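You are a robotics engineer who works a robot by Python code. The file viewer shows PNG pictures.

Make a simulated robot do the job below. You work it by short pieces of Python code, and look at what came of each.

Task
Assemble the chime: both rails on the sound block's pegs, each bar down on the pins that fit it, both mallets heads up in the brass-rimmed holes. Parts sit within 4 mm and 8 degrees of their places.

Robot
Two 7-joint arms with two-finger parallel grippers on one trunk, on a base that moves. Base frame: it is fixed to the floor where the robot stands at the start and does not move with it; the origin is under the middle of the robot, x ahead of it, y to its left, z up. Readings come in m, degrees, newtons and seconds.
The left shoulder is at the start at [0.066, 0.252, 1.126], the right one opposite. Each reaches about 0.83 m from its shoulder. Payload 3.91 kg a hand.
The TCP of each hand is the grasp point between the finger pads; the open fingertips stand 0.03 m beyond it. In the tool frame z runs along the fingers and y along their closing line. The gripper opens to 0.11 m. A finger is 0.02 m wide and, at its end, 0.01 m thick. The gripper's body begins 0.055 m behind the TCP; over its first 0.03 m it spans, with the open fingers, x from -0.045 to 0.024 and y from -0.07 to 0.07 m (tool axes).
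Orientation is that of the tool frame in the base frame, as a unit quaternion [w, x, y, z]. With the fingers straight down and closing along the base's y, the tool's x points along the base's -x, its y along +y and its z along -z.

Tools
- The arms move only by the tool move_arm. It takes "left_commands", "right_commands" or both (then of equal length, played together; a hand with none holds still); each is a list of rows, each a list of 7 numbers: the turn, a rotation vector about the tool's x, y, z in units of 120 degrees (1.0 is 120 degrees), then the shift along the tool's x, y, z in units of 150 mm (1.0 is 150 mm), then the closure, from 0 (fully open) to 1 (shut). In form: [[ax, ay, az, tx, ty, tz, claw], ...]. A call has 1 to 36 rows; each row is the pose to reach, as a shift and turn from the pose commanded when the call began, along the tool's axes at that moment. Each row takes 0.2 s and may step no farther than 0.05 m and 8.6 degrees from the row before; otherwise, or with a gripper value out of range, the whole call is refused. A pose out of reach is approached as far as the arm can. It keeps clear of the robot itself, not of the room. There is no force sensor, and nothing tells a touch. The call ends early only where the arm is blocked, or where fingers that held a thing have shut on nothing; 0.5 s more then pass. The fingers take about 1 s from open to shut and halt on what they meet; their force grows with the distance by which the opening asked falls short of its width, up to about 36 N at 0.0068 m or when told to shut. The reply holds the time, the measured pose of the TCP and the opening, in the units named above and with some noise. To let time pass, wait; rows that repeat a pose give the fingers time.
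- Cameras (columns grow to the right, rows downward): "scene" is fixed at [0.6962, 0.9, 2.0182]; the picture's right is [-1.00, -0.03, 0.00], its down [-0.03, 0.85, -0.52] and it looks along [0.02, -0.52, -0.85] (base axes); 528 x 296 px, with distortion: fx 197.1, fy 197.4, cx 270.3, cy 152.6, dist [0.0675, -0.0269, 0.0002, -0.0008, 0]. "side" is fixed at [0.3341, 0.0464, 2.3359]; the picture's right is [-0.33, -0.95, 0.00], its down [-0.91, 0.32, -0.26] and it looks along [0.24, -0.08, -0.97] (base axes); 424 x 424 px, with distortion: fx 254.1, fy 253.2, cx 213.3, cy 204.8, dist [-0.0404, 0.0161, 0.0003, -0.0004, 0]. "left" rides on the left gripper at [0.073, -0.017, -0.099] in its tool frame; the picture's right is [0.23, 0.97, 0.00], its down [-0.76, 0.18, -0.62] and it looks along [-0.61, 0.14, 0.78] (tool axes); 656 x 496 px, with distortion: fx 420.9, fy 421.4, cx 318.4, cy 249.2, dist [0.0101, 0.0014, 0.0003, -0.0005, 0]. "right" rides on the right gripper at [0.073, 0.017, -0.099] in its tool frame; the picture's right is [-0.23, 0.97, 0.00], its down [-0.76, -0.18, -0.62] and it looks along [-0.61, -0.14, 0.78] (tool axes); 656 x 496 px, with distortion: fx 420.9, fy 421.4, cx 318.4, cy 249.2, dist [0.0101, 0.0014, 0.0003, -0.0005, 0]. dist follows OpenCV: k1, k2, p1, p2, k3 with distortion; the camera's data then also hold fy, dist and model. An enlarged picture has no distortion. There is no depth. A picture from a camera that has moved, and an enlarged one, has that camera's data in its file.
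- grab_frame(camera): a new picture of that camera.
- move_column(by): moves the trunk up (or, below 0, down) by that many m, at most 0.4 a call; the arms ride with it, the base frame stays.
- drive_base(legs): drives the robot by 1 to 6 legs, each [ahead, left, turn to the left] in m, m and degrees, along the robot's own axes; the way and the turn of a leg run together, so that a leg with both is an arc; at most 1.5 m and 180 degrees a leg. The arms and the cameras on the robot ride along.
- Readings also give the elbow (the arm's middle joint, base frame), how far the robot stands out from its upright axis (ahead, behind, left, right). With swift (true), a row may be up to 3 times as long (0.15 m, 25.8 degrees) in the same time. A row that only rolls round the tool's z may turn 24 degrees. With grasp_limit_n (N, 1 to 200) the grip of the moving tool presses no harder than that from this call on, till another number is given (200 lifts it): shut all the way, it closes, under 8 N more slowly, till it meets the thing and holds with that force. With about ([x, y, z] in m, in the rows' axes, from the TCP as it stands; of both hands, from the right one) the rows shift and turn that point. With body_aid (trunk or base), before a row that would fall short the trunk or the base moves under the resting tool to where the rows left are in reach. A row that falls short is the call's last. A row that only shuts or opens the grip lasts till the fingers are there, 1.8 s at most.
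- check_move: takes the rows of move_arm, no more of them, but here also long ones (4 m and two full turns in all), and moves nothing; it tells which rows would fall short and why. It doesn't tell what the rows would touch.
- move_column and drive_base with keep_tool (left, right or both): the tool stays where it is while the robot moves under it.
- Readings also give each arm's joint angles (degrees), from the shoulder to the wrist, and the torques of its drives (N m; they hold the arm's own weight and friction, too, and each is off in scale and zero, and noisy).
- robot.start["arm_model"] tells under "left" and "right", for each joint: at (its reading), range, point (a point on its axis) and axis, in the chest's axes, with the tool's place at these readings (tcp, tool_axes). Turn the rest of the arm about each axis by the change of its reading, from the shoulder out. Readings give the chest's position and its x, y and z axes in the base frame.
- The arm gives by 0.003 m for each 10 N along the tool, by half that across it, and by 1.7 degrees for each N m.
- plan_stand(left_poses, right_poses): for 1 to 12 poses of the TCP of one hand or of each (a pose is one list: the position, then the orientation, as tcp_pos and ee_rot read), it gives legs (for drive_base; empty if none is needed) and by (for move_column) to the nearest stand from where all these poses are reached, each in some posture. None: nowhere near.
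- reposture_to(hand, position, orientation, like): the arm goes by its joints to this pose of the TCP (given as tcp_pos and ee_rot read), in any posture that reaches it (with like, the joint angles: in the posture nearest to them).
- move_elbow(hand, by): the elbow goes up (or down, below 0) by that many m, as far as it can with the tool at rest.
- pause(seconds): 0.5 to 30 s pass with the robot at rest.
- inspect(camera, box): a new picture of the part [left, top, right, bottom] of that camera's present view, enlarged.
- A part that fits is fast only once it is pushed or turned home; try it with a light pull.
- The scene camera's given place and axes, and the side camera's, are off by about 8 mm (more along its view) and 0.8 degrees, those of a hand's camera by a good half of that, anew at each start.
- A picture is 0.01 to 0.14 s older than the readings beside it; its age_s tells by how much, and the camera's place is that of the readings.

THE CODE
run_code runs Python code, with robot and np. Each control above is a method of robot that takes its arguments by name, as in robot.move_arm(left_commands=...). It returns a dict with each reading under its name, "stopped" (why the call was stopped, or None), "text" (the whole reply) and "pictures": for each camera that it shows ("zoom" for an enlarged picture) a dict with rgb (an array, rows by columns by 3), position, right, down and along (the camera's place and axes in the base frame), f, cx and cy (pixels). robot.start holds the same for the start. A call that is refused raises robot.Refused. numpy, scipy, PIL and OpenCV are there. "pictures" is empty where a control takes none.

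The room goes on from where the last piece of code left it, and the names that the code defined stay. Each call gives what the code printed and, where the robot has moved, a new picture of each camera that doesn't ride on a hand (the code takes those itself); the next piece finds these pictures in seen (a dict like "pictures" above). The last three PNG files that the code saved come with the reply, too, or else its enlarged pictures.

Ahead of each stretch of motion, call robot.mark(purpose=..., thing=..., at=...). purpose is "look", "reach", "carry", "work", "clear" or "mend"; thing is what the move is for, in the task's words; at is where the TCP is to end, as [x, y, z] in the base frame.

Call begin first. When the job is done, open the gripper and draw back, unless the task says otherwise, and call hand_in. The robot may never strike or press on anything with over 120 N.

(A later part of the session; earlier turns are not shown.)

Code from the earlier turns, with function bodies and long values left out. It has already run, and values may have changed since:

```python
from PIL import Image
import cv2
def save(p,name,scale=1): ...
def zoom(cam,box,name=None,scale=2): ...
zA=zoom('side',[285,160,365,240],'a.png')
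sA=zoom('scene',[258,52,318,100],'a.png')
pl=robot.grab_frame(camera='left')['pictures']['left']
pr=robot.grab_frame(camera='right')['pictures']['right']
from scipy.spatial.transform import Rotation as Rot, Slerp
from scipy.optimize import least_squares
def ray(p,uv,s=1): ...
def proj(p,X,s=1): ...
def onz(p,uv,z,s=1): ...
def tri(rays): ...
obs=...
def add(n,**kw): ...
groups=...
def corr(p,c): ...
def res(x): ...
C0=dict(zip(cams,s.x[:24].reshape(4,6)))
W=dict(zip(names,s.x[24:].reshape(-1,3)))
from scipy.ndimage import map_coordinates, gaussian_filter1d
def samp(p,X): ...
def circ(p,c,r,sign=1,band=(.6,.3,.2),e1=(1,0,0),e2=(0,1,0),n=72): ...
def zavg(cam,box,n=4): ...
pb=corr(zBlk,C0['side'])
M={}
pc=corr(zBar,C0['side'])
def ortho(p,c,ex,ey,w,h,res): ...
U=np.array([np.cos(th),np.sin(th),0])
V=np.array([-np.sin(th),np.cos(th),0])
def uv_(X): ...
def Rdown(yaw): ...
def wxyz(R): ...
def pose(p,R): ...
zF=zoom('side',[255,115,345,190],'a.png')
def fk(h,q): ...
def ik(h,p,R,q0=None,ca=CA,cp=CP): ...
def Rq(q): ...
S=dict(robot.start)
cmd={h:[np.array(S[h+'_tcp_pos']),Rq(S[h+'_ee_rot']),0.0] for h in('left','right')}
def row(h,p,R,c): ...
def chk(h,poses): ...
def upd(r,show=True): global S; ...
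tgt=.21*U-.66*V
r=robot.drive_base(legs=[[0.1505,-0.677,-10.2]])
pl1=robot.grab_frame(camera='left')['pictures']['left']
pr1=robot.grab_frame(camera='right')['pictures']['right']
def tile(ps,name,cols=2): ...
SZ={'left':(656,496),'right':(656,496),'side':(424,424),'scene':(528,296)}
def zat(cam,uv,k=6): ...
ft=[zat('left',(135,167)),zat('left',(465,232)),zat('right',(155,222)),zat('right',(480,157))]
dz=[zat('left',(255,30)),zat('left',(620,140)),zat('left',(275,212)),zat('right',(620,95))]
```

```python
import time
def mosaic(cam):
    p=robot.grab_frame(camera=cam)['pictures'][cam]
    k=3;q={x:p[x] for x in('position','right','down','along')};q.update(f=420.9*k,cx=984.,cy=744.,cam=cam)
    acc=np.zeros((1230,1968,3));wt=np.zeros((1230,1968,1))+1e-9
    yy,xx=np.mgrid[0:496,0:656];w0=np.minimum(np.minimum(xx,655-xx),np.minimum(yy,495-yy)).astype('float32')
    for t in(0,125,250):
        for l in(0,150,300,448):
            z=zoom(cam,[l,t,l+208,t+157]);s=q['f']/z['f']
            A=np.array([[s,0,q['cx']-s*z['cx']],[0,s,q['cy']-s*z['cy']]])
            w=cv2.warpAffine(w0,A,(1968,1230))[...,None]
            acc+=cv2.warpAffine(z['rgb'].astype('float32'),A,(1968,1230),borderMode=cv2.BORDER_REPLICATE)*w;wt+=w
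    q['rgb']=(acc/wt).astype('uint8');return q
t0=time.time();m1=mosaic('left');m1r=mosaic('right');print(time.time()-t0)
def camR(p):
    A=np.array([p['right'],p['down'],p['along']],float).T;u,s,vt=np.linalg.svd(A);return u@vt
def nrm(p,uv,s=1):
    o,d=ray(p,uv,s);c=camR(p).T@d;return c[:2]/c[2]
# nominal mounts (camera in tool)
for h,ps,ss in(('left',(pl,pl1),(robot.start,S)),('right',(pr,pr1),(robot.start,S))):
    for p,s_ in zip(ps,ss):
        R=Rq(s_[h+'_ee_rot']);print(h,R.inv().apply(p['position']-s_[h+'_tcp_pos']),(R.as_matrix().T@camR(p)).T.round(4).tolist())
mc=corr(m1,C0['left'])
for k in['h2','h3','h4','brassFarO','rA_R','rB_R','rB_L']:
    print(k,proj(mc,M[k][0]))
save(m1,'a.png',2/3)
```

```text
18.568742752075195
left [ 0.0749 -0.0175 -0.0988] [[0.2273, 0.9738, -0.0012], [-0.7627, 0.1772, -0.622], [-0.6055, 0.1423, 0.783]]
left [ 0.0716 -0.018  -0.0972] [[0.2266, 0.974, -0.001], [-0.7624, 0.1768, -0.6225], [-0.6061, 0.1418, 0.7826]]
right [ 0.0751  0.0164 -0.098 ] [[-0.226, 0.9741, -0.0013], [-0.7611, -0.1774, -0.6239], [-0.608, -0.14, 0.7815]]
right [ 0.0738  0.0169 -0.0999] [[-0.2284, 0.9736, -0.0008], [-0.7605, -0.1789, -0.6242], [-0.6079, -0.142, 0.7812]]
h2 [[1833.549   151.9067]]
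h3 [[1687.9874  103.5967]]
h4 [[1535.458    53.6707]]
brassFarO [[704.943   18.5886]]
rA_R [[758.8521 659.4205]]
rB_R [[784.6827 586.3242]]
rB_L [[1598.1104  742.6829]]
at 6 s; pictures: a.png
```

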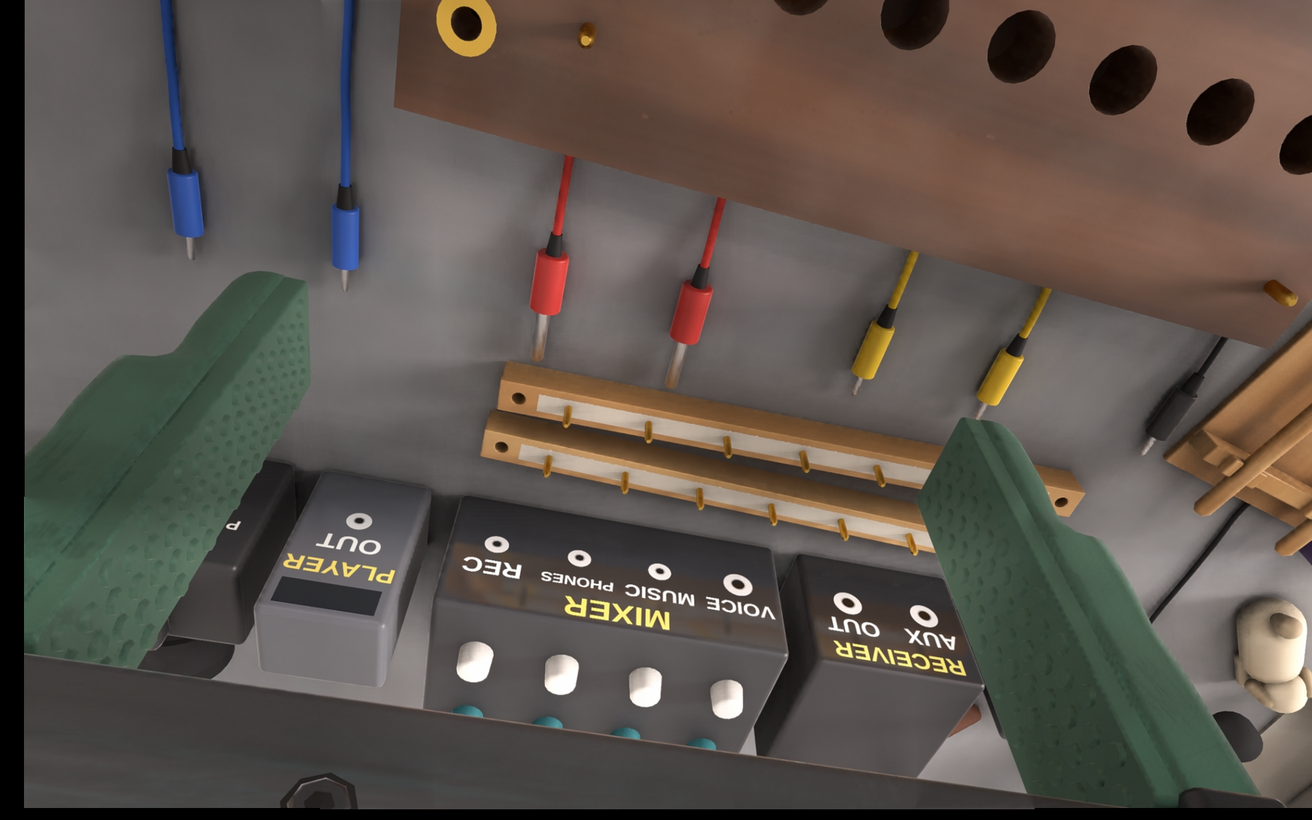

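```python
def orth(A): u,s,vt=np.linalg.svd(A);return u@vt
NOM={'left':(np.array([.0733,-.0172,-.0987]),orth(np.array([[.2272,.9738,0],[-.7617,.1777,-.6231],[-.6068,.1416,.7821]]).T)),
     'right':(np.array([.0733,.0172,-.0987]),orth(np.array([[-.2272,.9738,0],[-.7617,-.1777,-.6231],[-.6068,-.1416,.7821]]).T))}
def rv(v): return cv2.Rodrigues(np.asarray(v,float))[0]
def Rz(a): c,s=np.cos(a),np.sin(a);return np.array([[c,-s,0],[s,c,0],[0,0,1.]])
def tool_of(p,h=None):
    h=h or p['cam'];R=camR(p)@NOM[h][1].T;return np.array(p['position'])-R@NOM[h][0],R
d2r=np.pi/180
PAR={};PRI={}
def par(n,v,s): PAR[n]=np.array(v,float);PRI[n]=(np.array(v,float),np.array(s,float)*np.ones(len(v)))
for c in('side','scene'): par(c,[0]*6,[.007,.007,.012]+[.7*d2r]*3)
for c in('left','right'): par(c,[0]*6,[.003,.003,.005]+[.35*d2r]*3)
par('blk',[.474,-.6957,.8451,-12.35*d2r],1)
par('bshape',[.042,.045,-.1943,.054,.036,.1514,.014],[.0005,.001,.002,.001,.001,.002,.004])
par('rshape',[.1517,.04207,.014],[.002,.0005,.004])
par('zs',[.8197,.817],1)
for n in('rA','rB'):
    a,b=M[n+'_L'][0],M[n+'_R'][0];d=a-b;par(n,[*((a+b)/2)[:2],np.arctan2(d[1],d[0])-np.pi/2],1)
ORDER=['red','orange','yellow','green','teal','blue','purple']
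for n in ORDER:
    a,b=M[n+'0'][0],M[n+'1'][0];d=a-b;par(n,[*((a+b)/2)[:2],np.arctan2(d[1],d[0])],1)
par('barshape',[.09,.005],[.002,.0003])
par('fw',[.01],.002)
def blocal(f,P):
    s=P['bshape']
    if f[0]=='h': return np.array([0,(4-int(f[1]))*s[0],0])
    if f[0]=='b': return np.array([s[1]*(1 if f[1]=='F' else -1),s[2],0.0002])
    if f[0]=='p': return np.array([(s[3] if f[2]=='L' else s[4])*(1 if f[1]=='F' else -1),s[5]*(1 if f[2]=='L' else -1),s[6]])
def rlocal(f,P):
    s=P['rshape']
    if f in'LR': return np.array([0,s[0]*(1 if f=='L' else -1),0])
    return np.array([0,(4-int(f[1]))*s[1],s[2]])
def bard(n,P=PAR): return P['barshape'][0]+(3-ORDER.index(n))*P['barshape'][1]
def point(n,P=PAR):
    if n in P: return P[n]
    o,f=n.split('.');q=P[o]
    if o=='blk': return q[:3]+Rz(q[3])@blocal(f,P)
    if o in('rA','rB'): return np.array([q[0],q[1],P['zs'][0]])+Rz(q[2])@rlocal(f,P)
    if o in('rF','rN'): return q[:3]+Rz(q[3])@rlocal(f,P)
    if o in ORDER: return np.array([q[0],q[1],P['zs'][1]])+Rz(q[2])@np.array([bard(o,P)/2*(1 if f=='0' else -1),0,0])
VIEWS={}
def addview(n,p,cam,stand,sig=(.0006,.05)):
    VIEWS[n]=dict(cam=cam,pos=np.array(p['position'],float),R=camR(p),stand=stand,obs={})
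    if cam in NOM: par('v'+n,[0]*6,[sig[0]]*3+[sig[1]*d2r]*3)
    if stand and stand not in PAR: par(stand,[0,0,0],[.003,.003,.2*d2r])
def campose(n,P=PAR):
    v=VIEWS[n];c=P[v['cam']];p=v['pos']+v['R']@c[:3];R=v['R']@rv(c[3:])
    if 'v'+n in P: c=P['v'+n];p=p+c[:3];R=rv(c[3:])@R
    if v['stand']: c=P[v['stand']];Z=Rz(c[2]);o=STAND[v['stand']];p=Z@(p-o)+o+[c[0],c[1],0];R=Z@R
    return p,R
def cal(p,n):
    q=dict(p);q['position'],R=campose(n);q['right'],q['down'],q['along']=R.T;return q
def mount(h,P=PAR):
    c=P[h];return NOM[h][0]+NOM[h][1]@c[:3],NOM[h][1]@rv(c[3:])
def intool(p,h=None):
    q=dict(p);q['position'],R=mount(h or p['cam']);q['right'],q['down'],q['along']=R.T;return q
def toolpose(n):
    p,R=campose(n);mp,mR=mount(VIEWS[n]['cam']);Rt=R@mR.T;return p-Rt@mp,Rt
STAND={'s0':np.zeros(3)}
FT={'left':[((1,-1),nrm(ft[0],(382,101))),((-1,-1),nrm(ft[0],(392,417))),((1,1),nrm(ft[1],(1025-656,121))),((-1,1),nrm(ft[1],(888-656,371)))],
    'right':[((1,-1),nrm(ft[2],(293,615-502))),((-1,-1),nrm(ft[2],(438,870-502))),((1,1),nrm(ft[3],(947-656,594-502))),((-1,1),nrm(ft[3],(947-656,917-502)))]}
def resid(P,views,detail=False):
    r=[];cache={}
    for n in views:
        v=VIEWS[n]
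        if not v['obs']: continue
        p,R=campose(n,P)
        for k in v['obs']:
            if k not in cache: cache[k]=point(k,P)
        c=(np.array([cache[k] for k in v['obs']])-p)@R;o=np.array(list(v['obs'].values()))
        e=(c[:,:2]/c[:,2:]-o[:,:2])
        if detail: 
            mm=np.linalg.norm(e,axis=1)*c[:,2]*1000;print(n,len(mm),'rms mm %.2f max %.2f'%(np.sqrt((mm**2).mean()),mm.max()),list(v['obs'])[mm.argmax()],'' if 'v'+n not in P else ((P['v'+n][:3]*1000).round(2),(P['v'+n][3:]/d2r).round(3)))
        r.append((e/o[:,2:]).ravel())
    for h in FT:
        p,R=mount(h,P)
        for (sx,sy),o in FT[h]:
            c=(np.array([sx*P['fw'][0],sy*.05505,.03])-p)@R;r.append((c[:2]/c[2]-o)/.002)
    return np.concatenate(r)
def solve(keys=None,views=None,show=True):
    keys=keys or list(PAR);views=views or list(VIEWS)
    def unp(x):
        P=dict(PAR);i=0
        for k in keys: P[k]=x[i:i+len(PAR[k])];i+=len(PAR[k])
        return P
    x0=np.concatenate([PAR[k] for k in keys]);m=np.concatenate([PRI[k][0] for k in keys]);sg=np.concatenate([PRI[k][1] for k in keys])
    s=least_squares(lambda x:np.r_[resid(unp(x),views),(x-m)/sg],x0,x_scale=1e-3,loss='soft_l1',f_scale=2.5,max_nfev=40)
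    PAR.update(unp(s.x.copy()))
    global SD
    sd=np.sqrt(np.diag(np.linalg.inv(s.jac.T@s.jac)));SD={k:v for k,v in unp(sd).items() if k in keys}
    if show: print('cost',round(s.cost,1));resid(PAR,views[-8:],True)
def ob(v,name,p,uv,sig,s=1): VIEWS[v]['obs'][name]=np.r_[nrm(p,uv,s),sig]
addview('side',zA,'side',None);addview('scene',sA,'scene',None)
addview('l0',pl,'left','s0');addview('r0',pr,'right','s0');addview('l1',m1,'left',None);addview('r1',m1r,'right',None)
mp_={'brassFar':'blk.bF','brassNear':'blk.bN',**{'h%d'%i:'blk.h%d'%i for i in range(1,8)},**{k:k.replace('_','.') for k in groups['rail']},**{k:k[:-1]+'.'+k[-1] for k in groups['bar']}}
for n,c,p,uv,s in obs:
    if n.startswith('peg') or n in('wNL','wNR'): continue
    if n not in mp_: par(n,W[n],1)
    ob({'left':'l0','right':'r0'}.get(c,c),mp_.get(n,n),p,uv,.7/p['f'] if c in('side','scene') else 1/p['f'],s)
for k,n in mp_.items():
    kk=k+'O' if k.startswith('brass') else k;pp=pc if k in groups['bar'] else pb
    ob('side',n,pp,proj(pp,M[kk][0])[0],.0001 if n.startswith('blk') else .0002)
RAD={'h':(.0118,1),'b':(.0105,-1),'p':(.0014,-1)}
def rad(n):
    o,f=n.split('.')
    if o=='blk': return RAD[f[0]]
    if o in ORDER: return .0031,1
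    return (.0034,1) if f in'LR' else (.001,-1)
def det(v,p,n,uv=None,s=1,sig=.0004,minq=.55):
    q=cal(p,v);X=point(n)
    if uv is not None: X=onz(q,uv,X[2],s)
    r,sg=rad(n);c=circ(q,X,r,sg,band=(.35,.25,.2) if n.startswith('blk.b') else (.6,.3,.2))
    if c is None or c[2]<minq or abs(c[1]/r-1)>.2: print('no',n,c);return
    ob(v,n,q,proj(q,c[0])[0],sig);return c
for n,uv in {'blk.h2':(1220,112),'blk.h3':(1123,79),'blk.h4':(1021,46),'blk.h5':(915,13),'blk.bF':(466,24),'rB.R':(519,398),'rA.R':(502,446),'rB.L':(1061,502)}.items(): print(n,det('l1',m1,n,uv,2/3))
ob('l1','blk.pFR',dz[0],(498,128),.0005);ob('l1','blk.pFL',dz[1],(1218-656,329),.0005)
ob('r1','blk.bF',dz[3],(902.5-656,811-502),.0006)
for n,uv in{'rB.p7':(321,771),'rB.p6':(568,818),'rA.p7':(261,921),'rA.p6':(497,971)}.items(): ob('l1',n,dz[2],(uv[0],uv[1]-502),.0005)
ob('l1','rB.p3',ft[1],(787-656,328),.0005)
solve()
def rep(*ks):
    for k in ks: print(k,PAR[k].round(5).tolist(),'+-',SD.get(k,np.zeros(1)).round(4))
rep('left','right','s0','blk','bshape','rshape','zs','fw','rA','rB','barshape')
```

```text
blk.h2 (array([ 0.4973, -0.6114,  0.8451]), np.float64(0.011962562192345762), 1.0)
blk.h3 (array([ 0.4882, -0.6529,  0.8451]), np.float64(0.011971886026371698), 1.0)
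blk.h4 (array([ 0.4791, -0.6944,  0.8451]), np.float64(0.011978840593727598), 1.0)
blk.h5 (array([ 0.47  , -0.7359,  0.8451]), np.float64(0.011974276126150634), 0.5833333333333334)
blk.bF (array([ 0.4815, -0.8959,  0.8453]), np.float64(0.010647213874192285), 0.6944444444444444)
rB.R (array([ 0.6549, -0.8894,  0.8197]), np.float64(0.0034926174392278277), 0.9861111111111112)
rA.R (array([ 0.6859, -0.9001,  0.8197]), np.float64(0.0035135526209009566), 0.9861111111111112)
rB.L (array([ 0.7084, -0.5882,  0.8197]), np.float64(0.0035261300917761424), 0.9583333333333334)
cost 17.7
side 39 rms mm 0.30 max 0.96 cFL 
scene 36 rms mm 0.61 max 1.49 rA.R 
l0 7 rms mm 0.39 max 0.54 bFL (array([ 0.03, -0.08,  0.17]), array([ 0.001, -0.01 , -0.009]))
r0 6 rms mm 0.64 max 1.09 cFL (array([ 0.07,  0.06, -0.08]), array([0.006, 0.002, 0.005]))
l1 15 rms mm 0.06 max 0.19 rB.p6 (array([-0.38,  0.33, -0.07]), array([0.002, 0.011, 0.015]))
r1 1 rms mm 0.05 max 0.05 blk.bF (array([ 0.27, -0.34,  0.01]), array([-0.014, -0.012, -0.014]))
left [0.00277, -0.00504, 0.00306, -0.00061, 9e-05, -0.00039] +- [0.0004 0.0005 0.0004 0.0032 0.0021 0.0016]
right [0.00348, -0.0021, 0.00269, -0.00629, -0.00185, -0.0014] +- [0.0005 0.0005 0.0004 0.0032 0.0027 0.0019]
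s0 [0.00267, -0.00066, -0.00084] +- [0.0016 0.002  0.002 ]
blk [0.47583, -0.69322, 0.84404, -0.21496] +- [0.001  0.0007 0.001  0.002 ]
bshape [0.0419, 0.04488, -0.1937, 0.05401, 0.03611, 0.15154, 0.01552] +- [0.0001 0.0002 0.0005 0.0002 0.0002 0.0004 0.0004]
rshape [0.15167, 0.04197, 0.0162] +- [0.0004 0.0001 0.0002]
zs [0.81717, 0.8125] +- [0.0012 0.0028]
fw [0.00961] +- [0.0001]
rA [0.71388, -0.74824, -0.21558] +- [0.0013 0.0009 0.0024]
rB [0.67713, -0.73647, -0.17465] +- [0.0012 0.0009 0.0021]
barshape [0.08979, 0.00497] +- [0.0004 0.0001]
at 6 s; pictures: none, as the robot has not moved
```

```python
par('tipz',[.03],.003)
import inspect as _i
def resid(P,views,detail=False):
    r=[];cache={}
    for n in views:
        v=VIEWS[n]
        if not v['obs']: continue
        p,R=campose(n,P)
        for k in v['obs']:
            if k not in cache: cache[k]=point(k,P)
        c=(np.array([cache[k] for k in v['obs']])-p)@R;o=np.array(list(v['obs'].values()))
        e=(c[:,:2]/c[:,2:]-o[:,:2])
        if detail: 
            mm=np.linalg.norm(e,axis=1)*c[:,2]*1000;print(n,len(mm),'rms mm %.2f max %.2f'%(np.sqrt((mm**2).mean()),mm.max()),list(v['obs'])[mm.argmax()],'' if 'v'+n not in P else ((P['v'+n][:3]*1000).round(2),(P['v'+n][3:]/d2r).round(3)))
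        r.append((e/o[:,2:]).ravel())
    for h in FT:
        p,R=mount(h,P)
        for (sx,sy),o in FT[h]:
            c=(np.array([sx*P['fw'][0],sy*.05505,P['tipz'][0]])-p)@R;r.append((c[:2]/c[2]-o)/.002)
    return np.concatenate(r)
solve(show=False);rep('tipz','blk','zs')
def yawof(R):
    R=R.as_matrix() if isinstance(R,Rot) else R;return np.degrees(np.arctan2(-R[1,0],-R[0,0]))
for h,m in(('left',m1),('right',m1r)):
    p,R=tool_of(m);cmd[h]=[p,Rdown(yawof(R)),0.];print(h,p,yawof(R))
def cl(gap): return float(np.clip(1-gap/.11,0,1))
def path(h,wps,blend=.05,vmax=.044,wmax=7.5,acc=.014,vend=.006,n=None):
    # wps: list of (pos,Rot,closure); returns poses, one a row, corners rounded
    p0,R0,c0=cmd[h];Ps=np.array([p0]+[w[0] for w in wps],float);Rs=Rot.concatenate([R0]+[w[1] for w in wps]);Cs=np.array([c0]+[w[2] for w in wps])
    L=np.array([max(np.linalg.norm(Ps[i+1]-Ps[i]),np.degrees((Rs[i].inv()*Rs[i+1]).magnitude())/wmax*vmax,1e-4) for i in range(len(wps))]);T=np.r_[0,np.cumsum(L)]
    sl=Slerp(T,Rs)
    def at(s):
        s=float(np.clip(s,0,T[-1]));lin=lambda s:np.array([np.interp(s,T,Ps[:,k]) for k in range(3)])
        p=lin(s);R=sl(s)
        for i in range(1,len(T)-1):
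            b=min(blend,L[i-1]/2,L[i]/2)
            if abs(s-T[i])<b:
                t=(s-T[i]+b)/(2*b);p=(1-t)**2*lin(T[i]-b)+2*t*(1-t)*Ps[i]+t*t*lin(T[i]+b)
                R=Slerp([0,1],Rot.concatenate([sl(T[i]-b+t*b),sl(T[i]+t*b)]))(t)
        return p,R,float(np.interp(s,T,Cs))
    ss=np.linspace(0,T[-1],400);v=np.minimum(vmax,np.minimum(np.sqrt(.006**2+2*acc*ss),np.sqrt(vend**2+1.4*acc*(T[-1]-ss))))
    tt=np.r_[0,np.cumsum(np.diff(ss)/((v[1:]+v[:-1])/2))];N=max(int(np.ceil(tt[-1])),n or 1)
    return [at(np.interp(tt[-1]*(i+1)/N,tt,ss)) for i in range(N)]
def play(show=True,check=False,**kw):
    ps={h:kw.pop(h) for h in('left','right') if h in kw};N=max(len(v) for v in ps.values())
    for h in ps: ps[h]=ps[h]+[ps[h][-1]]*(N-len(ps[h]))
    rows={h+'_commands':[row(h,*x) for x in v] for h,v in ps.items()}
    t=robot.check_move(**rows)['text']
    if check: print(N,t);return
    if 'every row is in reach' not in t: raise RuntimeError(t)
    r=robot.move_arm(**rows,**kw);upd(r,False)
    for h in ps: cmd[h]=list(ps[h][-1])
    if show:
        print('t',r['time'],'rows',N,'stopped',r['stopped'],'chest',r['chest position'])
        for h in ps: print(' ',h,r[h+'_tcp_pos'],'cmd',cmd[h][0],'gap',r[h+'_finger_gap'],'q',r[h+'_joint angles'],'tq',r[h+'_joint torques'])
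    if r['stopped']: print(r['text']);raise RuntimeError('stopped')
    return r
def mark(pu,th_,p): robot.mark(purpose=pu,thing=th_,at=[float(x) for x in p])
c=np.r_[PAR['rB'][:2],PAR['zs'][0]];Rg=Rdown(PAR['rB'][2]/d2r-90)
hov=c+[0,0,.075]
mark('reach','near rail',c+[0,0,.015])
r=play(left=path('left',[(hov+[0,0,.07]-.01*U,Rg,cl(.028)),(hov,Rg,cl(.028))]))
print(r['text'])
m2=mosaic('left');save(m2,'a.png',2/3);print(tool_of(m2),yawof(tool_of(m2)[1]),yawof(Rg))
```

```text
tipz [0.02705] +- [0.0021]
blk [0.47587, -0.69323, 0.84701, -0.21493] +- [0.001  0.0007 0.0024 0.002 ]
zs [0.82021, 0.81557] +- [0.0025 0.0036]
left [ 0.4974 -0.8269  1.0887] -10.247928695890467
right [ 0.3347 -1.0822  1.1091] -10.281547605878396
t 10.0 rows 17 stopped None chest [0.1349, -0.6969, 1.1356]
  left [0.6758, -0.7341, 0.8947] cmd [ 0.6771 -0.7365  0.8952] gap 0.0281 q [112.5, 13.1, -88.8, 70.0, 85.3, -88.4, -32.6] tq [27.13, 2.87, 5.13, 1.77, -0.01, 0.28, -0.35]
time: 10.0
left_tcp_pos: [0.6758, -0.7341, 0.8947]
left_ee_rot: [-0.001, 0.764, 0.645, -0.001]
left_finger_gap: 0.0281
left_joint angles: [112.5, 13.1, -88.8, 70.0, 85.3, -88.4, -32.6]
left_joint torques: [27.13, 2.87, 5.13, 1.77, -0.01, 0.28, -0.35]
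left_elbow: [0.5266, -0.4661, 1.0946]
right_tcp_pos: [0.335, -1.0818, 1.1096]
right_ee_rot: [0.001, 0.089, 0.996, 0.0]
right_finger_gap: 0.1101
right_joint angles: [31.9, 115.4, 21.2, 131.9, 125.4, -90.3, 45.9]
right_joint torques: [5.19, 9.69, 6.12, -4.31, -0.16, -0.13, 0.08]
right_elbow: [0.0727, -1.2422, 1.2798]
left joints allow a turn about the tool's z of: [140.0, -200.0]
trunk travel left (down, up): [-0.39, 0.124]
robot x, y, heading: [0.0873, -0.6884, -10.5]
stands out: [0.644, 0.295, 0.366, 0.628]
chest position: [0.1349, -0.6969, 1.1356]
chest axes: [[0.8708, -0.1569, -0.466], [0.1773, 0.9842, 0.0], [0.4586, -0.0826, 0.8848]]
(array([ 0.6746, -0.7354,  0.8938]), array([[ 0.1681,  0.9858, -0.0025],
       [ 0.9858, -0.1681, -0.0002],
       [-0.0007, -0.0024, -1.    ]])) -99.67770650985182 -100.00607826260178
at 10 s; pictures: scene, side, a.png
```

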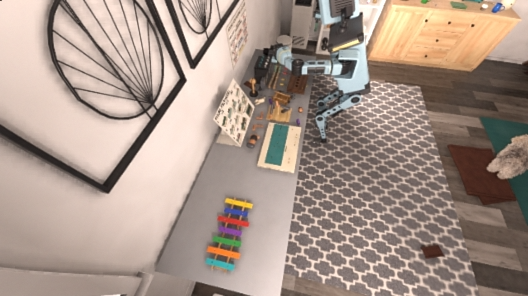

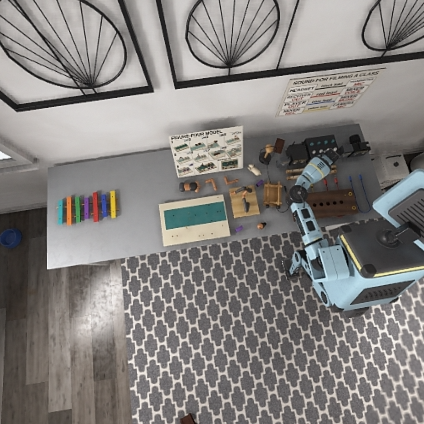

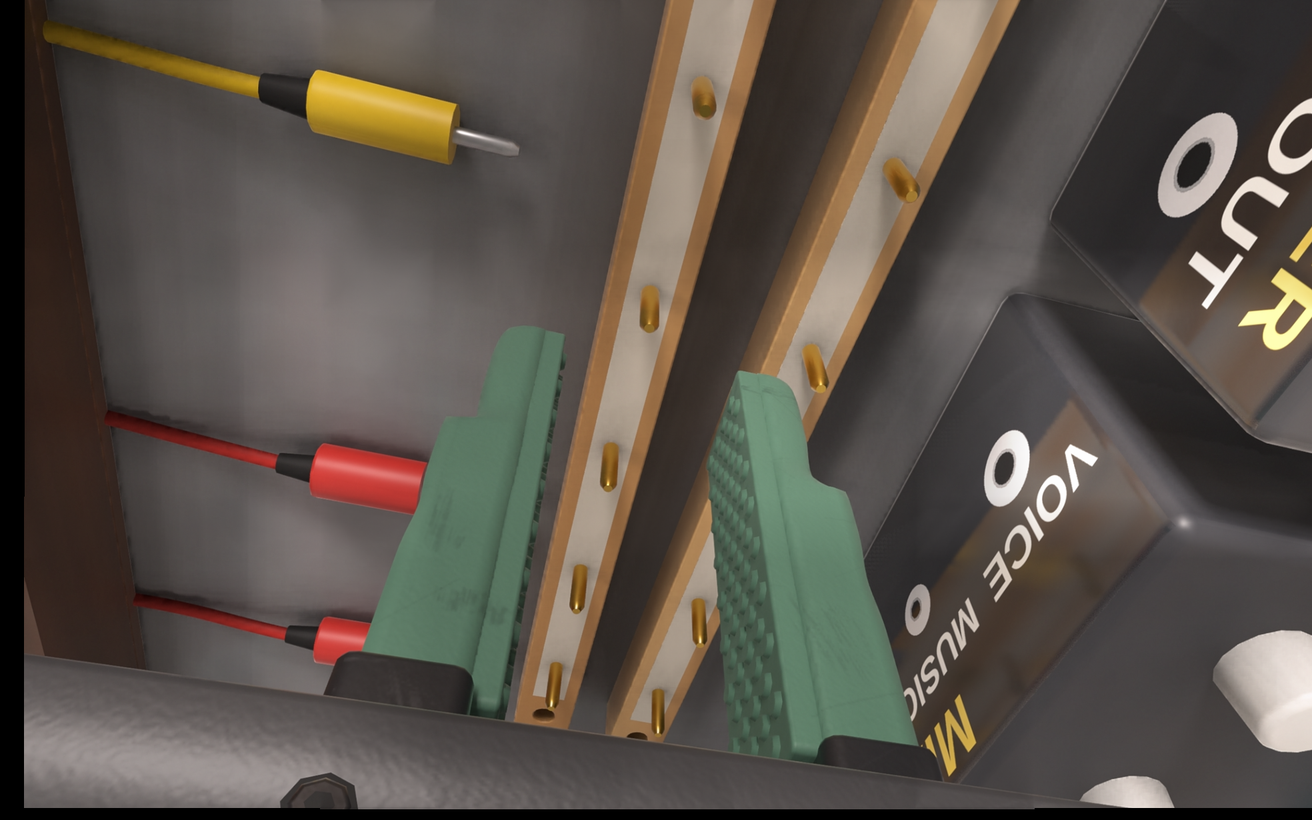

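```python
addview('l2',m2,'left',None)
def crops(q,items,name,half=32,k=4,cols=5):
    # items: (label, X, radius)
    out=[];org={}
    for lab,X,r in items:
        uv=proj(q,X)[0];l,t=int(uv[0])-half,int(uv[1])-half;org[lab]=(l,t)
        im=np.array(Image.fromarray(q['rgb'].astype('uint8')).crop((l,t,l+2*half,t+2*half)).resize((2*half*k,)*2,Image.BICUBIC))
        a=np.linspace(0,2*np.pi,12,endpoint=False)
        for u,v in (proj(q,X+r*np.c_[np.cos(a),np.sin(a),0*a])-[l,t]+.5)*k-.5: cv2.circle(im,(int(round(u)),int(round(v))),1,(0,255,255),-1)
        cv2.putText(im,lab,(3,14),0,.5,(255,255,255),1);out.append(im)
    tile(out,name,cols)
    global LASTC; LASTC=(list(org.items()),half,k,cols)
def pick(u,v):
    org,half,k,cols=LASTC;w=2*half*k;lab,(l,t)=org[int(v//w)*cols+int(u//w)]
    return lab,((u%w+.5)/k-.5+l,(v%w+.5)/k-.5+t)
ns=['rB.p%d'%i for i in range(3,8)]+['rB.R','rA.p3','rA.p4','rA.p6','rA.p7']
crops(cal(m2,'l2'),[(n,point(n),rad(n)[0]) for n in ns],'a.png')
```

```text
at 10 s; pictures: a.png
```

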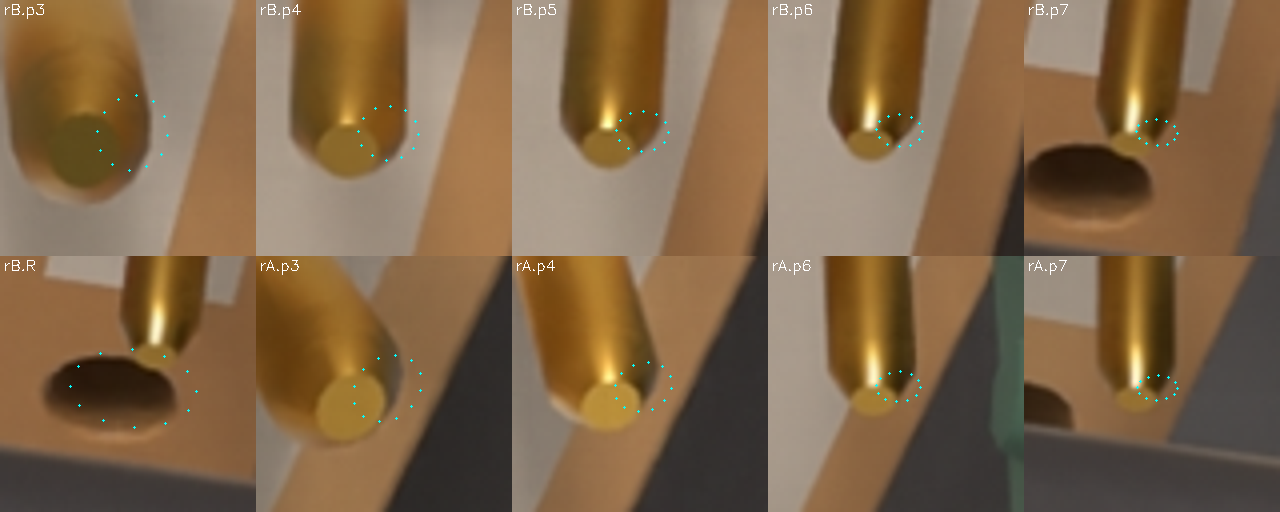

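```python
def picks(v,p,uvs,sig=.0004):
    for u in uvs:
        n,uv=pick(*u);ob(v,n,p,uv,sig)
picks('l2',m2,[(84,150),(347,151),(608,148),(869,145),(1130,143),(110,397),(350,406),(610,406),(873,400),(1136,399)])
par('mixFL',[.763,-.742,.885],1);ob('l2','mixFL',m2,(1184,523),.003,2/3);ob('l1','mixFL',m1,(786,654),.003,2/3);ob('side','mixFL',zF,(522,478),.002,2)
par('railbot',[.64,-.89,.8],1);ob('l1','railbot',dz[2],(143,575-502),.001);ob('scene','railbot',sA,(442,190),.1,2)
del PAR['railbot'],VIEWS['l1']['obs']['railbot'],VIEWS['scene']['obs']['railbot']
solve();rep('left','tipz','blk','bshape','rshape','zs','rA','rB','mixFL')
tp,tR=toolpose('l2');print(tp,yawof(tR))
c=np.r_[PAR['rB'][:2],PAR['zs'][0]];print('rail in tool',tR.T@(c-tp))
q=cal(m2,'l2');Z=Rz(PAR['rB'][2])
for uv in[(664,0),(778,0),(600,300),(694,300)]: print(Z.T@(onz(q,uv,c[2],2/3)-c))
q1=cal(dz[2],'l1');a=onz(q1,(126,632-502),c[2]);print(Z.T@(a-c),Z.T@(onz(q1,(114,720-502),c[2])-c))
print('bottom',tri([ray(q1,(142,575-502)),(a,np.array([0,0,1.]))]))
Image.fromarray(ortho(q,c,Z[:,0],Z[:,1],.12,.1,.0001)).save('a.png')
```

```text
cost 19.5
side 40 rms mm 0.33 max 0.96 mixFL 
scene 36 rms mm 0.61 max 1.57 rA.R 
l0 7 rms mm 0.35 max 0.53 tFR (array([-0.05, -0.11,  0.1 ]), array([-0.002, -0.003, -0.008]))
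r0 6 rms mm 0.63 max 1.07 cFL (array([ 0.13,  0.03, -0.05]), array([ 0.004, -0.002,  0.004]))
l1 16 rms mm 0.16 max 0.60 mixFL (array([-0.84,  0.38,  0.04]), array([0.007, 0.029, 0.036]))
r1 1 rms mm 0.03 max 0.03 blk.bF (array([ 0.19, -0.25,  0.  ]), array([-0.011, -0.008, -0.01 ]))
l2 11 rms mm 0.03 max 0.06 mixFL (array([ 0.51, -0.04, -0.08]), array([-0.02 , -0.005, -0.017]))
left [0.00295, -0.00342, 0.00053, -0.00265, -0.00082, -0.00069] +- [0.0003 0.0013 0.0017 0.0014 0.0015 0.0015]
tipz [0.0269] +- [0.0021]
blk [0.47551, -0.69358, 0.848, -0.21488] +- [0.0005 0.0005 0.0022 0.0018]
bshape [0.0418, 0.04479, -0.19324, 0.05385, 0.03599, 0.15115, 0.01555] +- [0.0001 0.0001 0.0004 0.0002 0.0002 0.0003 0.0004]
rshape [0.1513, 0.04186, 0.0162] +- [0.0003 0.0001 0.0002]
zs [0.82152, 0.81692] +- [0.0023 0.0034]
rA [0.71311, -0.74848, -0.21505] +- [0.0006 0.0005 0.0019]
rB [0.67633, -0.73672, -0.17437] +- [0.0006 0.0005 0.0018]
mixFL [0.7631, -0.74047, 0.88675] +- [0.0013 0.0011 0.0026]
[ 0.6751 -0.7354  0.8938] -99.69435877112309
rail in tool [-0.001   0.0016  0.0722]
[-0.01    0.0538  0.    ]
[0.0093 0.0585 0.    ]
[-0.01   -0.0042  0.    ]
[0.0097 0.0006 0.    ]
[-0.009  -0.1609  0.    ] [ 0.0087 -0.161   0.    ]
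bottom (array([ 0.6396, -0.8936,  0.8027]), [1.5844654698422492e-05, 1.5844654698386697e-05])
at 10 s; pictures: a.png
```

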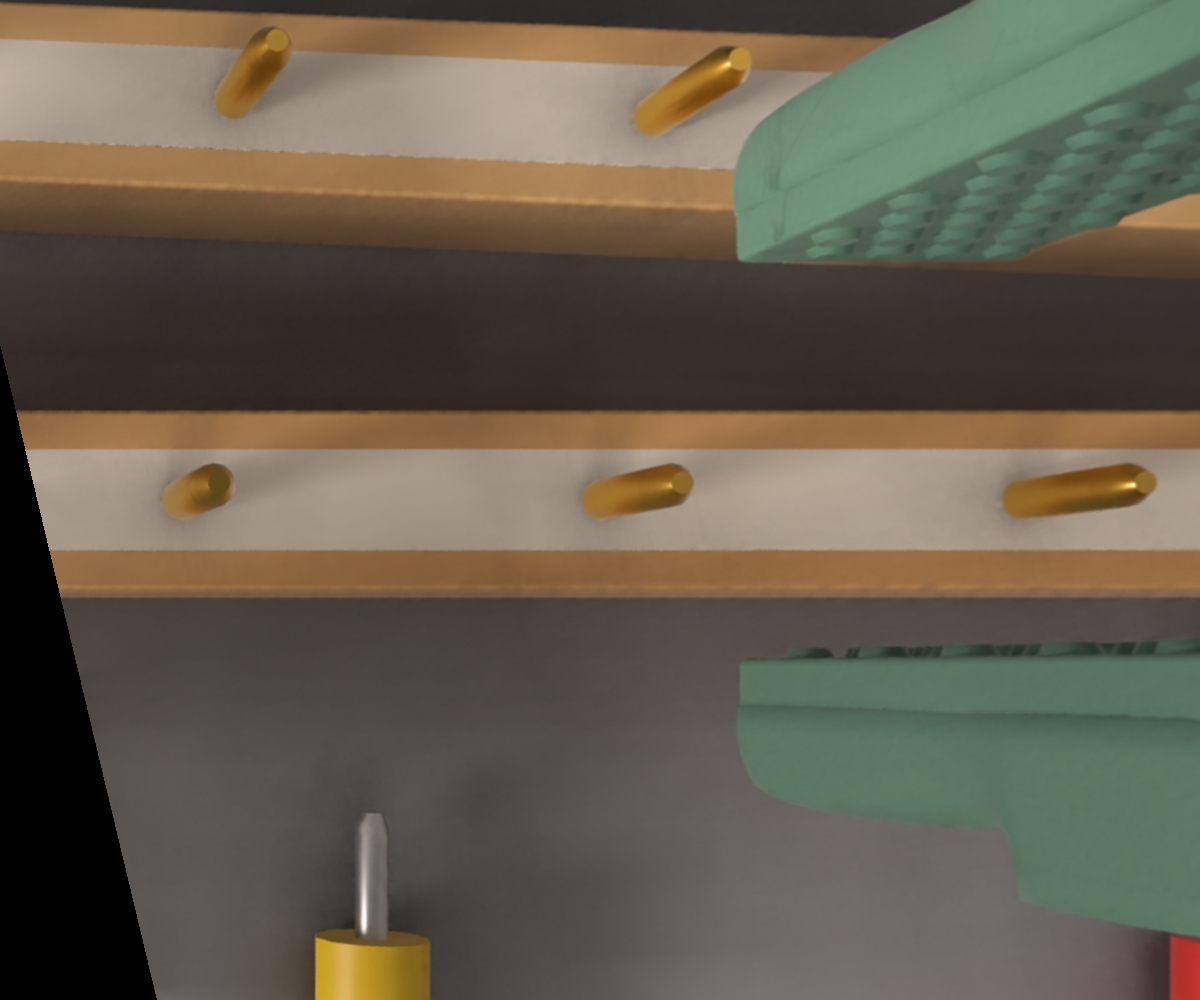

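```python
def fix(h,actual,p,R):
    # command that brings the tool from its measured pose to (p,R)
    ap,aR=actual;R=R.as_matrix() if isinstance(R,Rot) else R
    return cmd[h][0]+np.array(p)-ap, Rot.from_matrix(R@aR.T)*cmd[h][1]
gp,gR=fix('left',toolpose('l2'),c+[0,0,.014],Rdown(PAR['rB'][2]/d2r-90))
mark('reach','near rail',gp)
ps=path('left',[(gp,gR,cl(.028))])
ps=[(np.r_[gp[:2],p[2]],gR,k) for p,R,k in ps]+[(gp,gR,1.)]
r=play(left=ps)
m3=mosaic('left');save(m3,'b.png',2/3);addview('l3',m3,'left',None);print(toolpose('l3')[0],yawof(toolpose('l3')[1]))
ns=['rB.p3','rB.p4','rB.p5','rA.p3','rA.p4']
crops(cal(m3,'l3'),[(n,point(n),rad(n)[0]) for n in ns],'a.png',half=42,k=3)
```

```text
t 11.7 rows 5 stopped None chest [0.1348, -0.6969, 1.136]
  left [0.6776, -0.7345, 0.8385] cmd [ 0.6784 -0.7378  0.837 ] gap 0.0173 q [108.2, 11.9, -92.0, 67.1, 82.7, -82.9, -34.2] tq [27.01, 2.84, 5.07, 1.62, 0.01, 0.29, -0.36]
[ 0.677  -0.7362  0.8379] -100.30948668663878
at 12 s; pictures: scene, side, b.png, a.png
```

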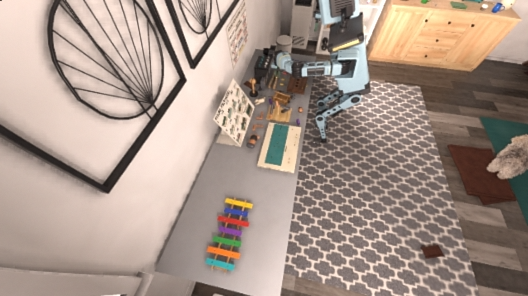

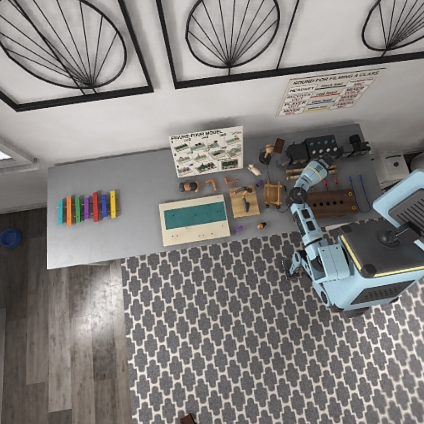

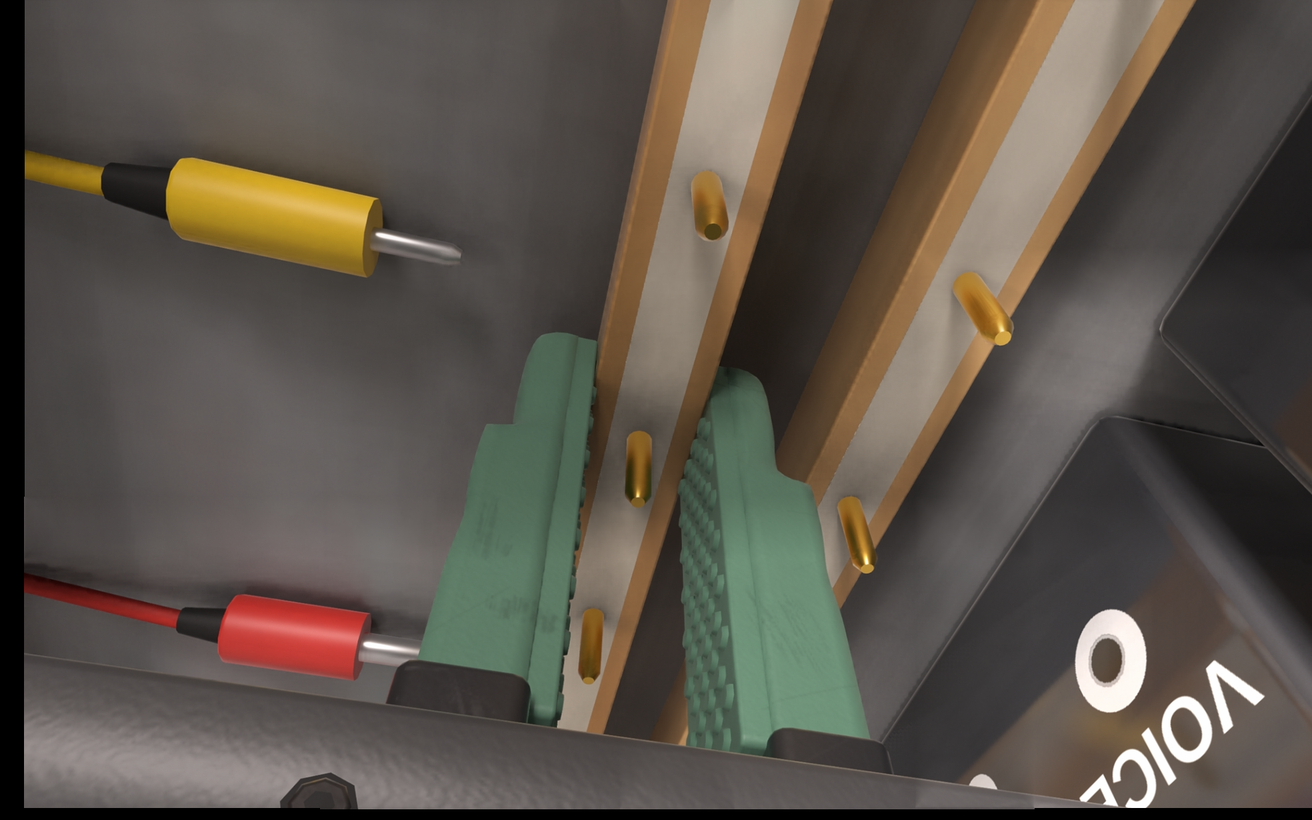

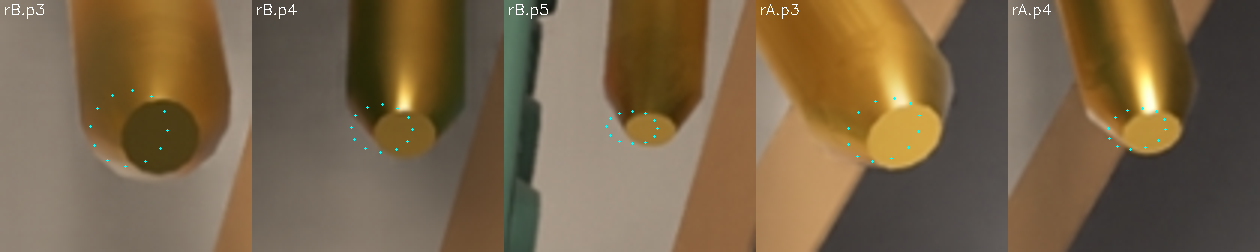

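```python
picks('l3',m3,[(904,136),(1152,133)])
def held_rail(p,uvs):
    q=intool(p);o=[pick(*u) for u in uvs]
    B0=np.array([[0,1,0],[1,0,0],[0,0,-1.]])
    def f(x):
        R=rv(x[3:])@B0
        return np.r_[np.concatenate([(proj(q,x[:3]+R@rlocal(n.split('.')[1],PAR))[0]-uv)/.4 for n,uv in o]),x[3]/(.1*d2r),x[4]/(2*d2r)]
    s=least_squares(f,[0,0,.016,0,0,0],x_scale=1e-3);print('held',s.x[:3],s.x[3:]/d2r,s.fun.round(1))
    return s.x[:3],rv(s.x[3:])@B0
hp,hR=held_rail(m3,[(160,136),(405,134),(651,129)])
RH=.0183
def railplace(side):
    b=PAR['blk'];a=point('blk.p%sL'%side);c=point('blk.p%sR'%side);d=a-c
    return np.r_[((a+c)/2)[:2],b[2]+RH],Rz(np.arctan2(d[1],d[0])-np.pi/2)
def tool_for(op,oR,hp,hR):
    R=oR@hR.T;return op-R@hp,R
op,oR=railplace('N');tp,tR=tool_for(op+[0,0,.0225],oR,hp,hR)
tR=Rdown(yawof(tR))
gp,gR=fix('left',toolpose('l3'),tp,tR);print(tp,gp,yawof(gR))
mark('carry','near rail',gp-[0,0,.0225])
p0=cmd['left'][0]
r=play(left=path('left',[(np.r_[p0[:2],.935],cmd['left'][1],1),(np.r_[gp[:2],.935],gR,1),(gp,gR,1)],vmax=.035,blend=.04))
m4=mosaic('left');save(m4,'b.png',2/3);addview('l4',m4,'left',None);print(toolpose('l4')[0],yawof(toolpose('l4')[1]))
ns=['r.p3','r.p4','r.p5']
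crops(intool(m4),[(n,hp+hR@rlocal(n[2:],PAR),.001) for n in ns],'a.png',half=42,k=3)
zs_=zoom('side',[288,163,360,235],'c.png')
```

```text
held [-0.0005  0.0002  0.0161] [ 0.      0.0502 -0.2925] [ 0.   0.  -0.1 -0.   0.1  0.   0.   0. ]
[ 0.4315 -0.6835  0.9049] [ 0.4329 -0.685   0.904 ] -99.21604513537469
t 14.8 rows 13 stopped None chest [0.1349, -0.697, 1.1351]
  left [0.4326, -0.6837, 0.9047] cmd [ 0.4329 -0.685   0.904 ] gap 0.0173 q [111.6, 26.3, -90.1, 128.7, 83.9, -91.1, 13.4] tq [19.68, 3.68, 4.87, 1.69, -0.01, 0.26, -0.43]
[ 0.433  -0.6831  0.9047] -99.14394248123963
at 15 s; pictures: scene, side, b.png, a.png, c.png
```

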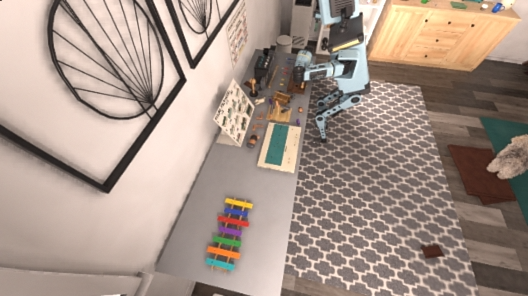

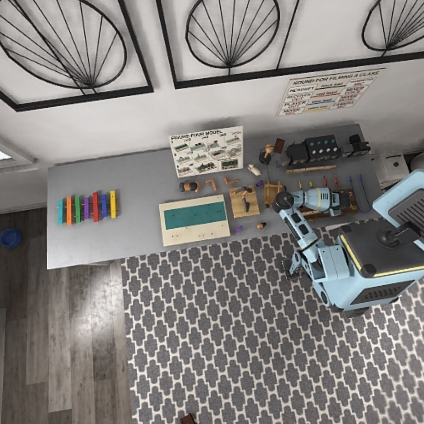

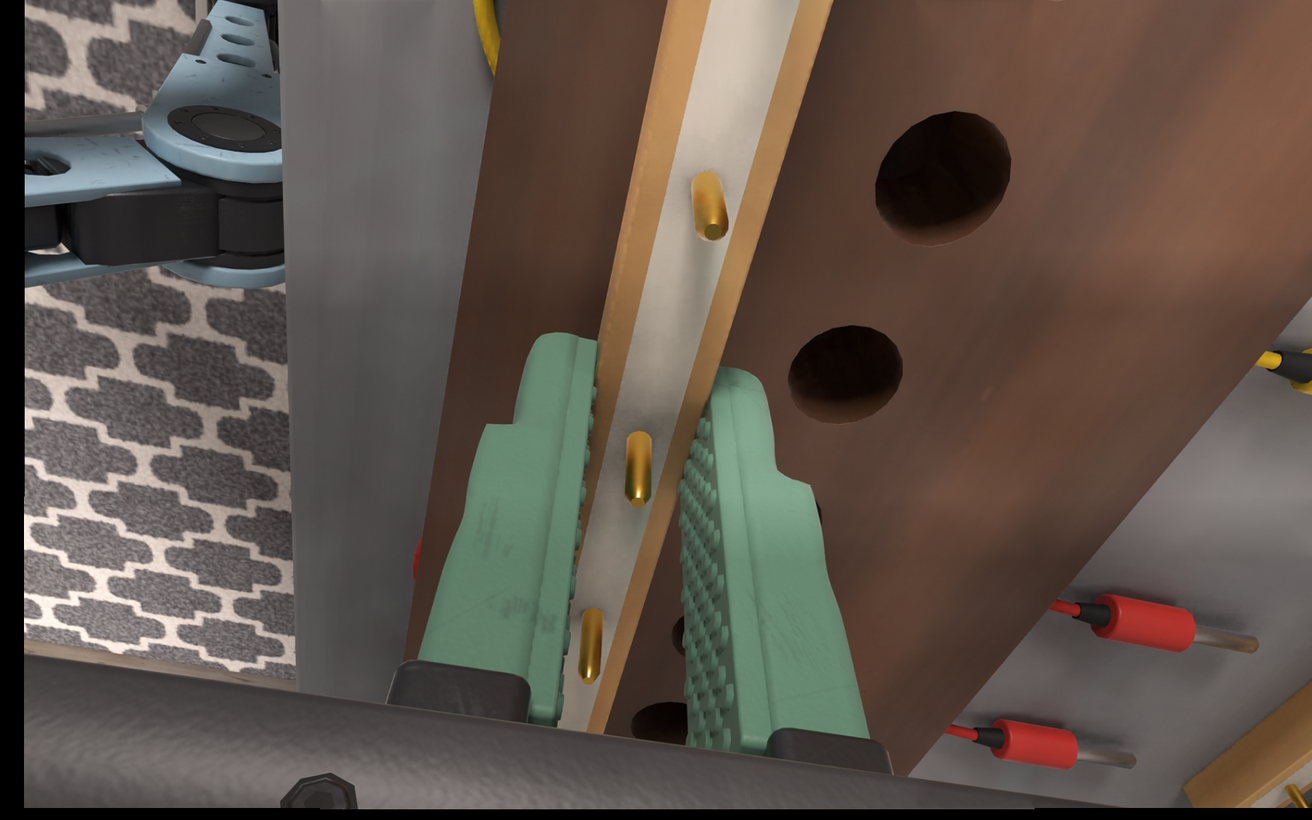

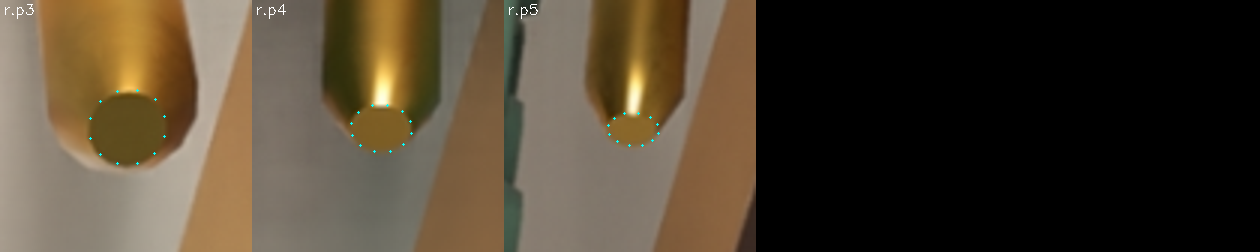

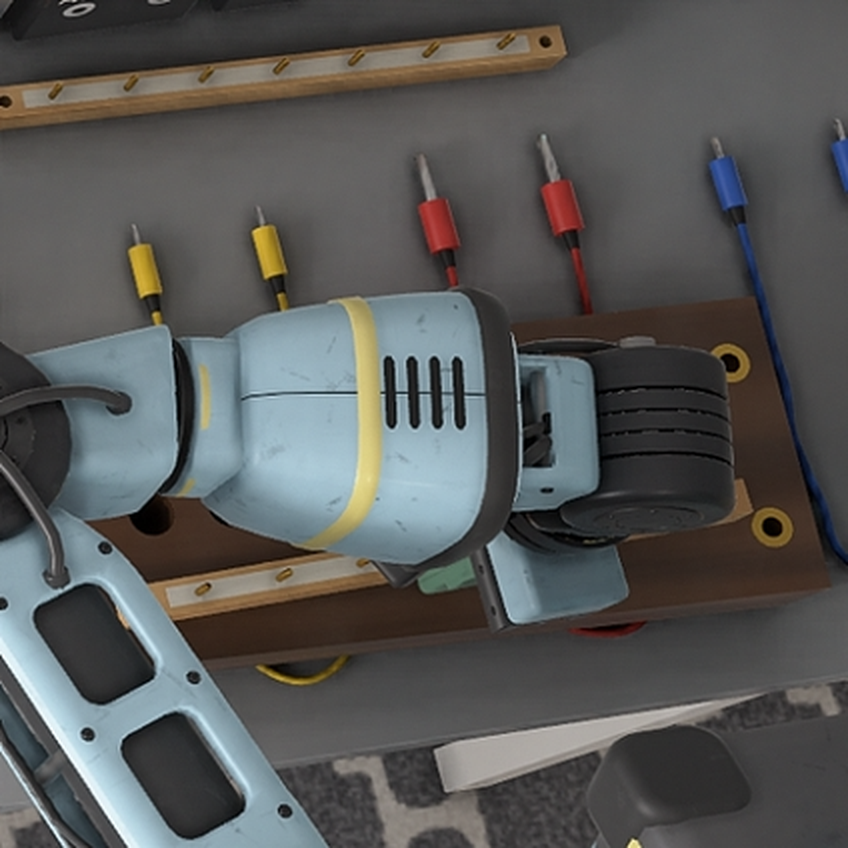

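```python
for n in('blk.h3','blk.h4'): print(det('l4',m4,n),point(n))
print(det('l4',m4,'blk.h7',minq=.3,sig=.001))
solve();rep('left','tipz','blk','bshape','rshape','zs')
def edge(q,a,b,w=.003,n=40):
    a=np.array(a);b=np.array(b);d=(b-a)/np.linalg.norm(b-a);nn=np.cross(d,[0,0,1]);t=np.linspace(0,1,n);o=np.linspace(-w,w,81)
    v=samp(q,a+t[:,None,None]*(b-a)+o[None,:,None]*nn);g=np.nan_to_num(np.linalg.norm(gaussian_filter1d(v,2,axis=1,order=1,mode='nearest'),axis=2))
    e=o[g.argmax(1)];L=np.linalg.norm(b-a)
    s=least_squares(lambda x:x[0]+x[1]*(t-.5)*L-e,[np.median(e),0],loss='cauchy',f_scale=1e-4,x_scale=1e-3,gtol=1e-15)
    return round(s.x[0]*1000,2),round(-s.x[1]/d2r,3),(abs(s.fun)<2e-4).mean()
def bl(x,y,z=0): return PAR['blk'][:3]+Rz(PAR['blk'][3])@np.array([x,y,z])
q=cal(m4,'l4');print(edge(q,bl(-.0797,-.05),bl(-.0797,.04)),edge(q,bl(.0797,-.12),bl(.0797,.01)))
def railerr(v,side):
    tp,tR=toolpose(v)
    for e in'LR':
        X=tp+tR@(hp+hR@(rlocal(e,PAR)-[0,0,RH]));print(e,'hole bottom - peg tip (block axes, mm)',(Rz(PAR['blk'][3]).T@(X-point('blk.p'+side+e))*1000).round(2))
railerr('l4','N')
```

```text
(array([ 0.4848, -0.652 ,  0.848 ]), np.float64(0.011774871997969404), 0.9861111111111112) [ 0.4844 -0.6527  0.848 ]
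(array([ 0.4758, -0.6929,  0.848 ]), np.float64(0.011793314229488748), 1.0) [ 0.4755 -0.6936  0.848 ]
no blk.h7 (array([ 0.4462, -0.8142,  0.848 ]), np.float64(0.009051888707628884), 0.4583333333333333)
None
cost 20.6
scene 36 rms mm 0.61 max 1.58 rA.R 
l0 7 rms mm 0.34 max 0.50 tFR (array([-0.02, -0.07,  0.11]), array([-0.   , -0.005, -0.007]))
r0 6 rms mm 0.61 max 1.07 cFL (array([ 0.12,  0.  , -0.04]), array([ 0.003, -0.003,  0.002]))
l1 16 rms mm 0.15 max 0.56 mixFL (array([-0.82,  0.5 ,  0.17]), array([0.009, 0.03 , 0.031]))
r1 1 rms mm 0.03 max 0.03 blk.bF (array([ 0.18, -0.2 ,  0.02]), array([-0.008, -0.008, -0.009]))
l2 11 rms mm 0.03 max 0.06 mixFL (array([0.81, 0.05, 0.  ]), array([-0.012, -0.01 , -0.026]))
l3 2 rms mm 0.01 max 0.02 rA.p4 (array([-0.27,  0.18, -0.05]), array([-0.004,  0.005,  0.008]))
l4 2 rms mm 0.02 max 0.02 blk.h4 (array([-0.01, -0.47, -0.2 ]), array([-0.006,  0.001,  0.001]))
left [0.003, -0.00346, 0.00056, -0.00306, -0.00117, -0.00015] +- [0.0003 0.0013 0.0017 0.0013 0.0014 0.0014]
tipz [0.02688] +- [0.0021]
blk [0.47577, -0.69336, 0.84797, -0.21566] +- [0.0004 0.0004 0.0022 0.0016]
bshape [0.04183, 0.04481, -0.19333, 0.05386, 0.036, 0.15122, 0.01559] +- [0.0001 0.0001 0.0003 0.0002 0.0002 0.0003 0.0004]
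rshape [0.15136, 0.04188, 0.01619] +- [0.0002 0.0001 0.0002]
zs [0.82156, 0.81692] +- [0.0022 0.0033]
(np.float64(0.08), np.float64(0.009), np.float64(0.975)) (np.float64(-0.17), np.float64(-0.067), np.float64(1.0))
L hole bottom - peg tip (block axes, mm) [ 0.91 -0.21  6.35]
R hole bottom - peg tip (block axes, mm) [1.55 0.08 6.67]
at 15 s; pictures: none, as the robot has not moved
```

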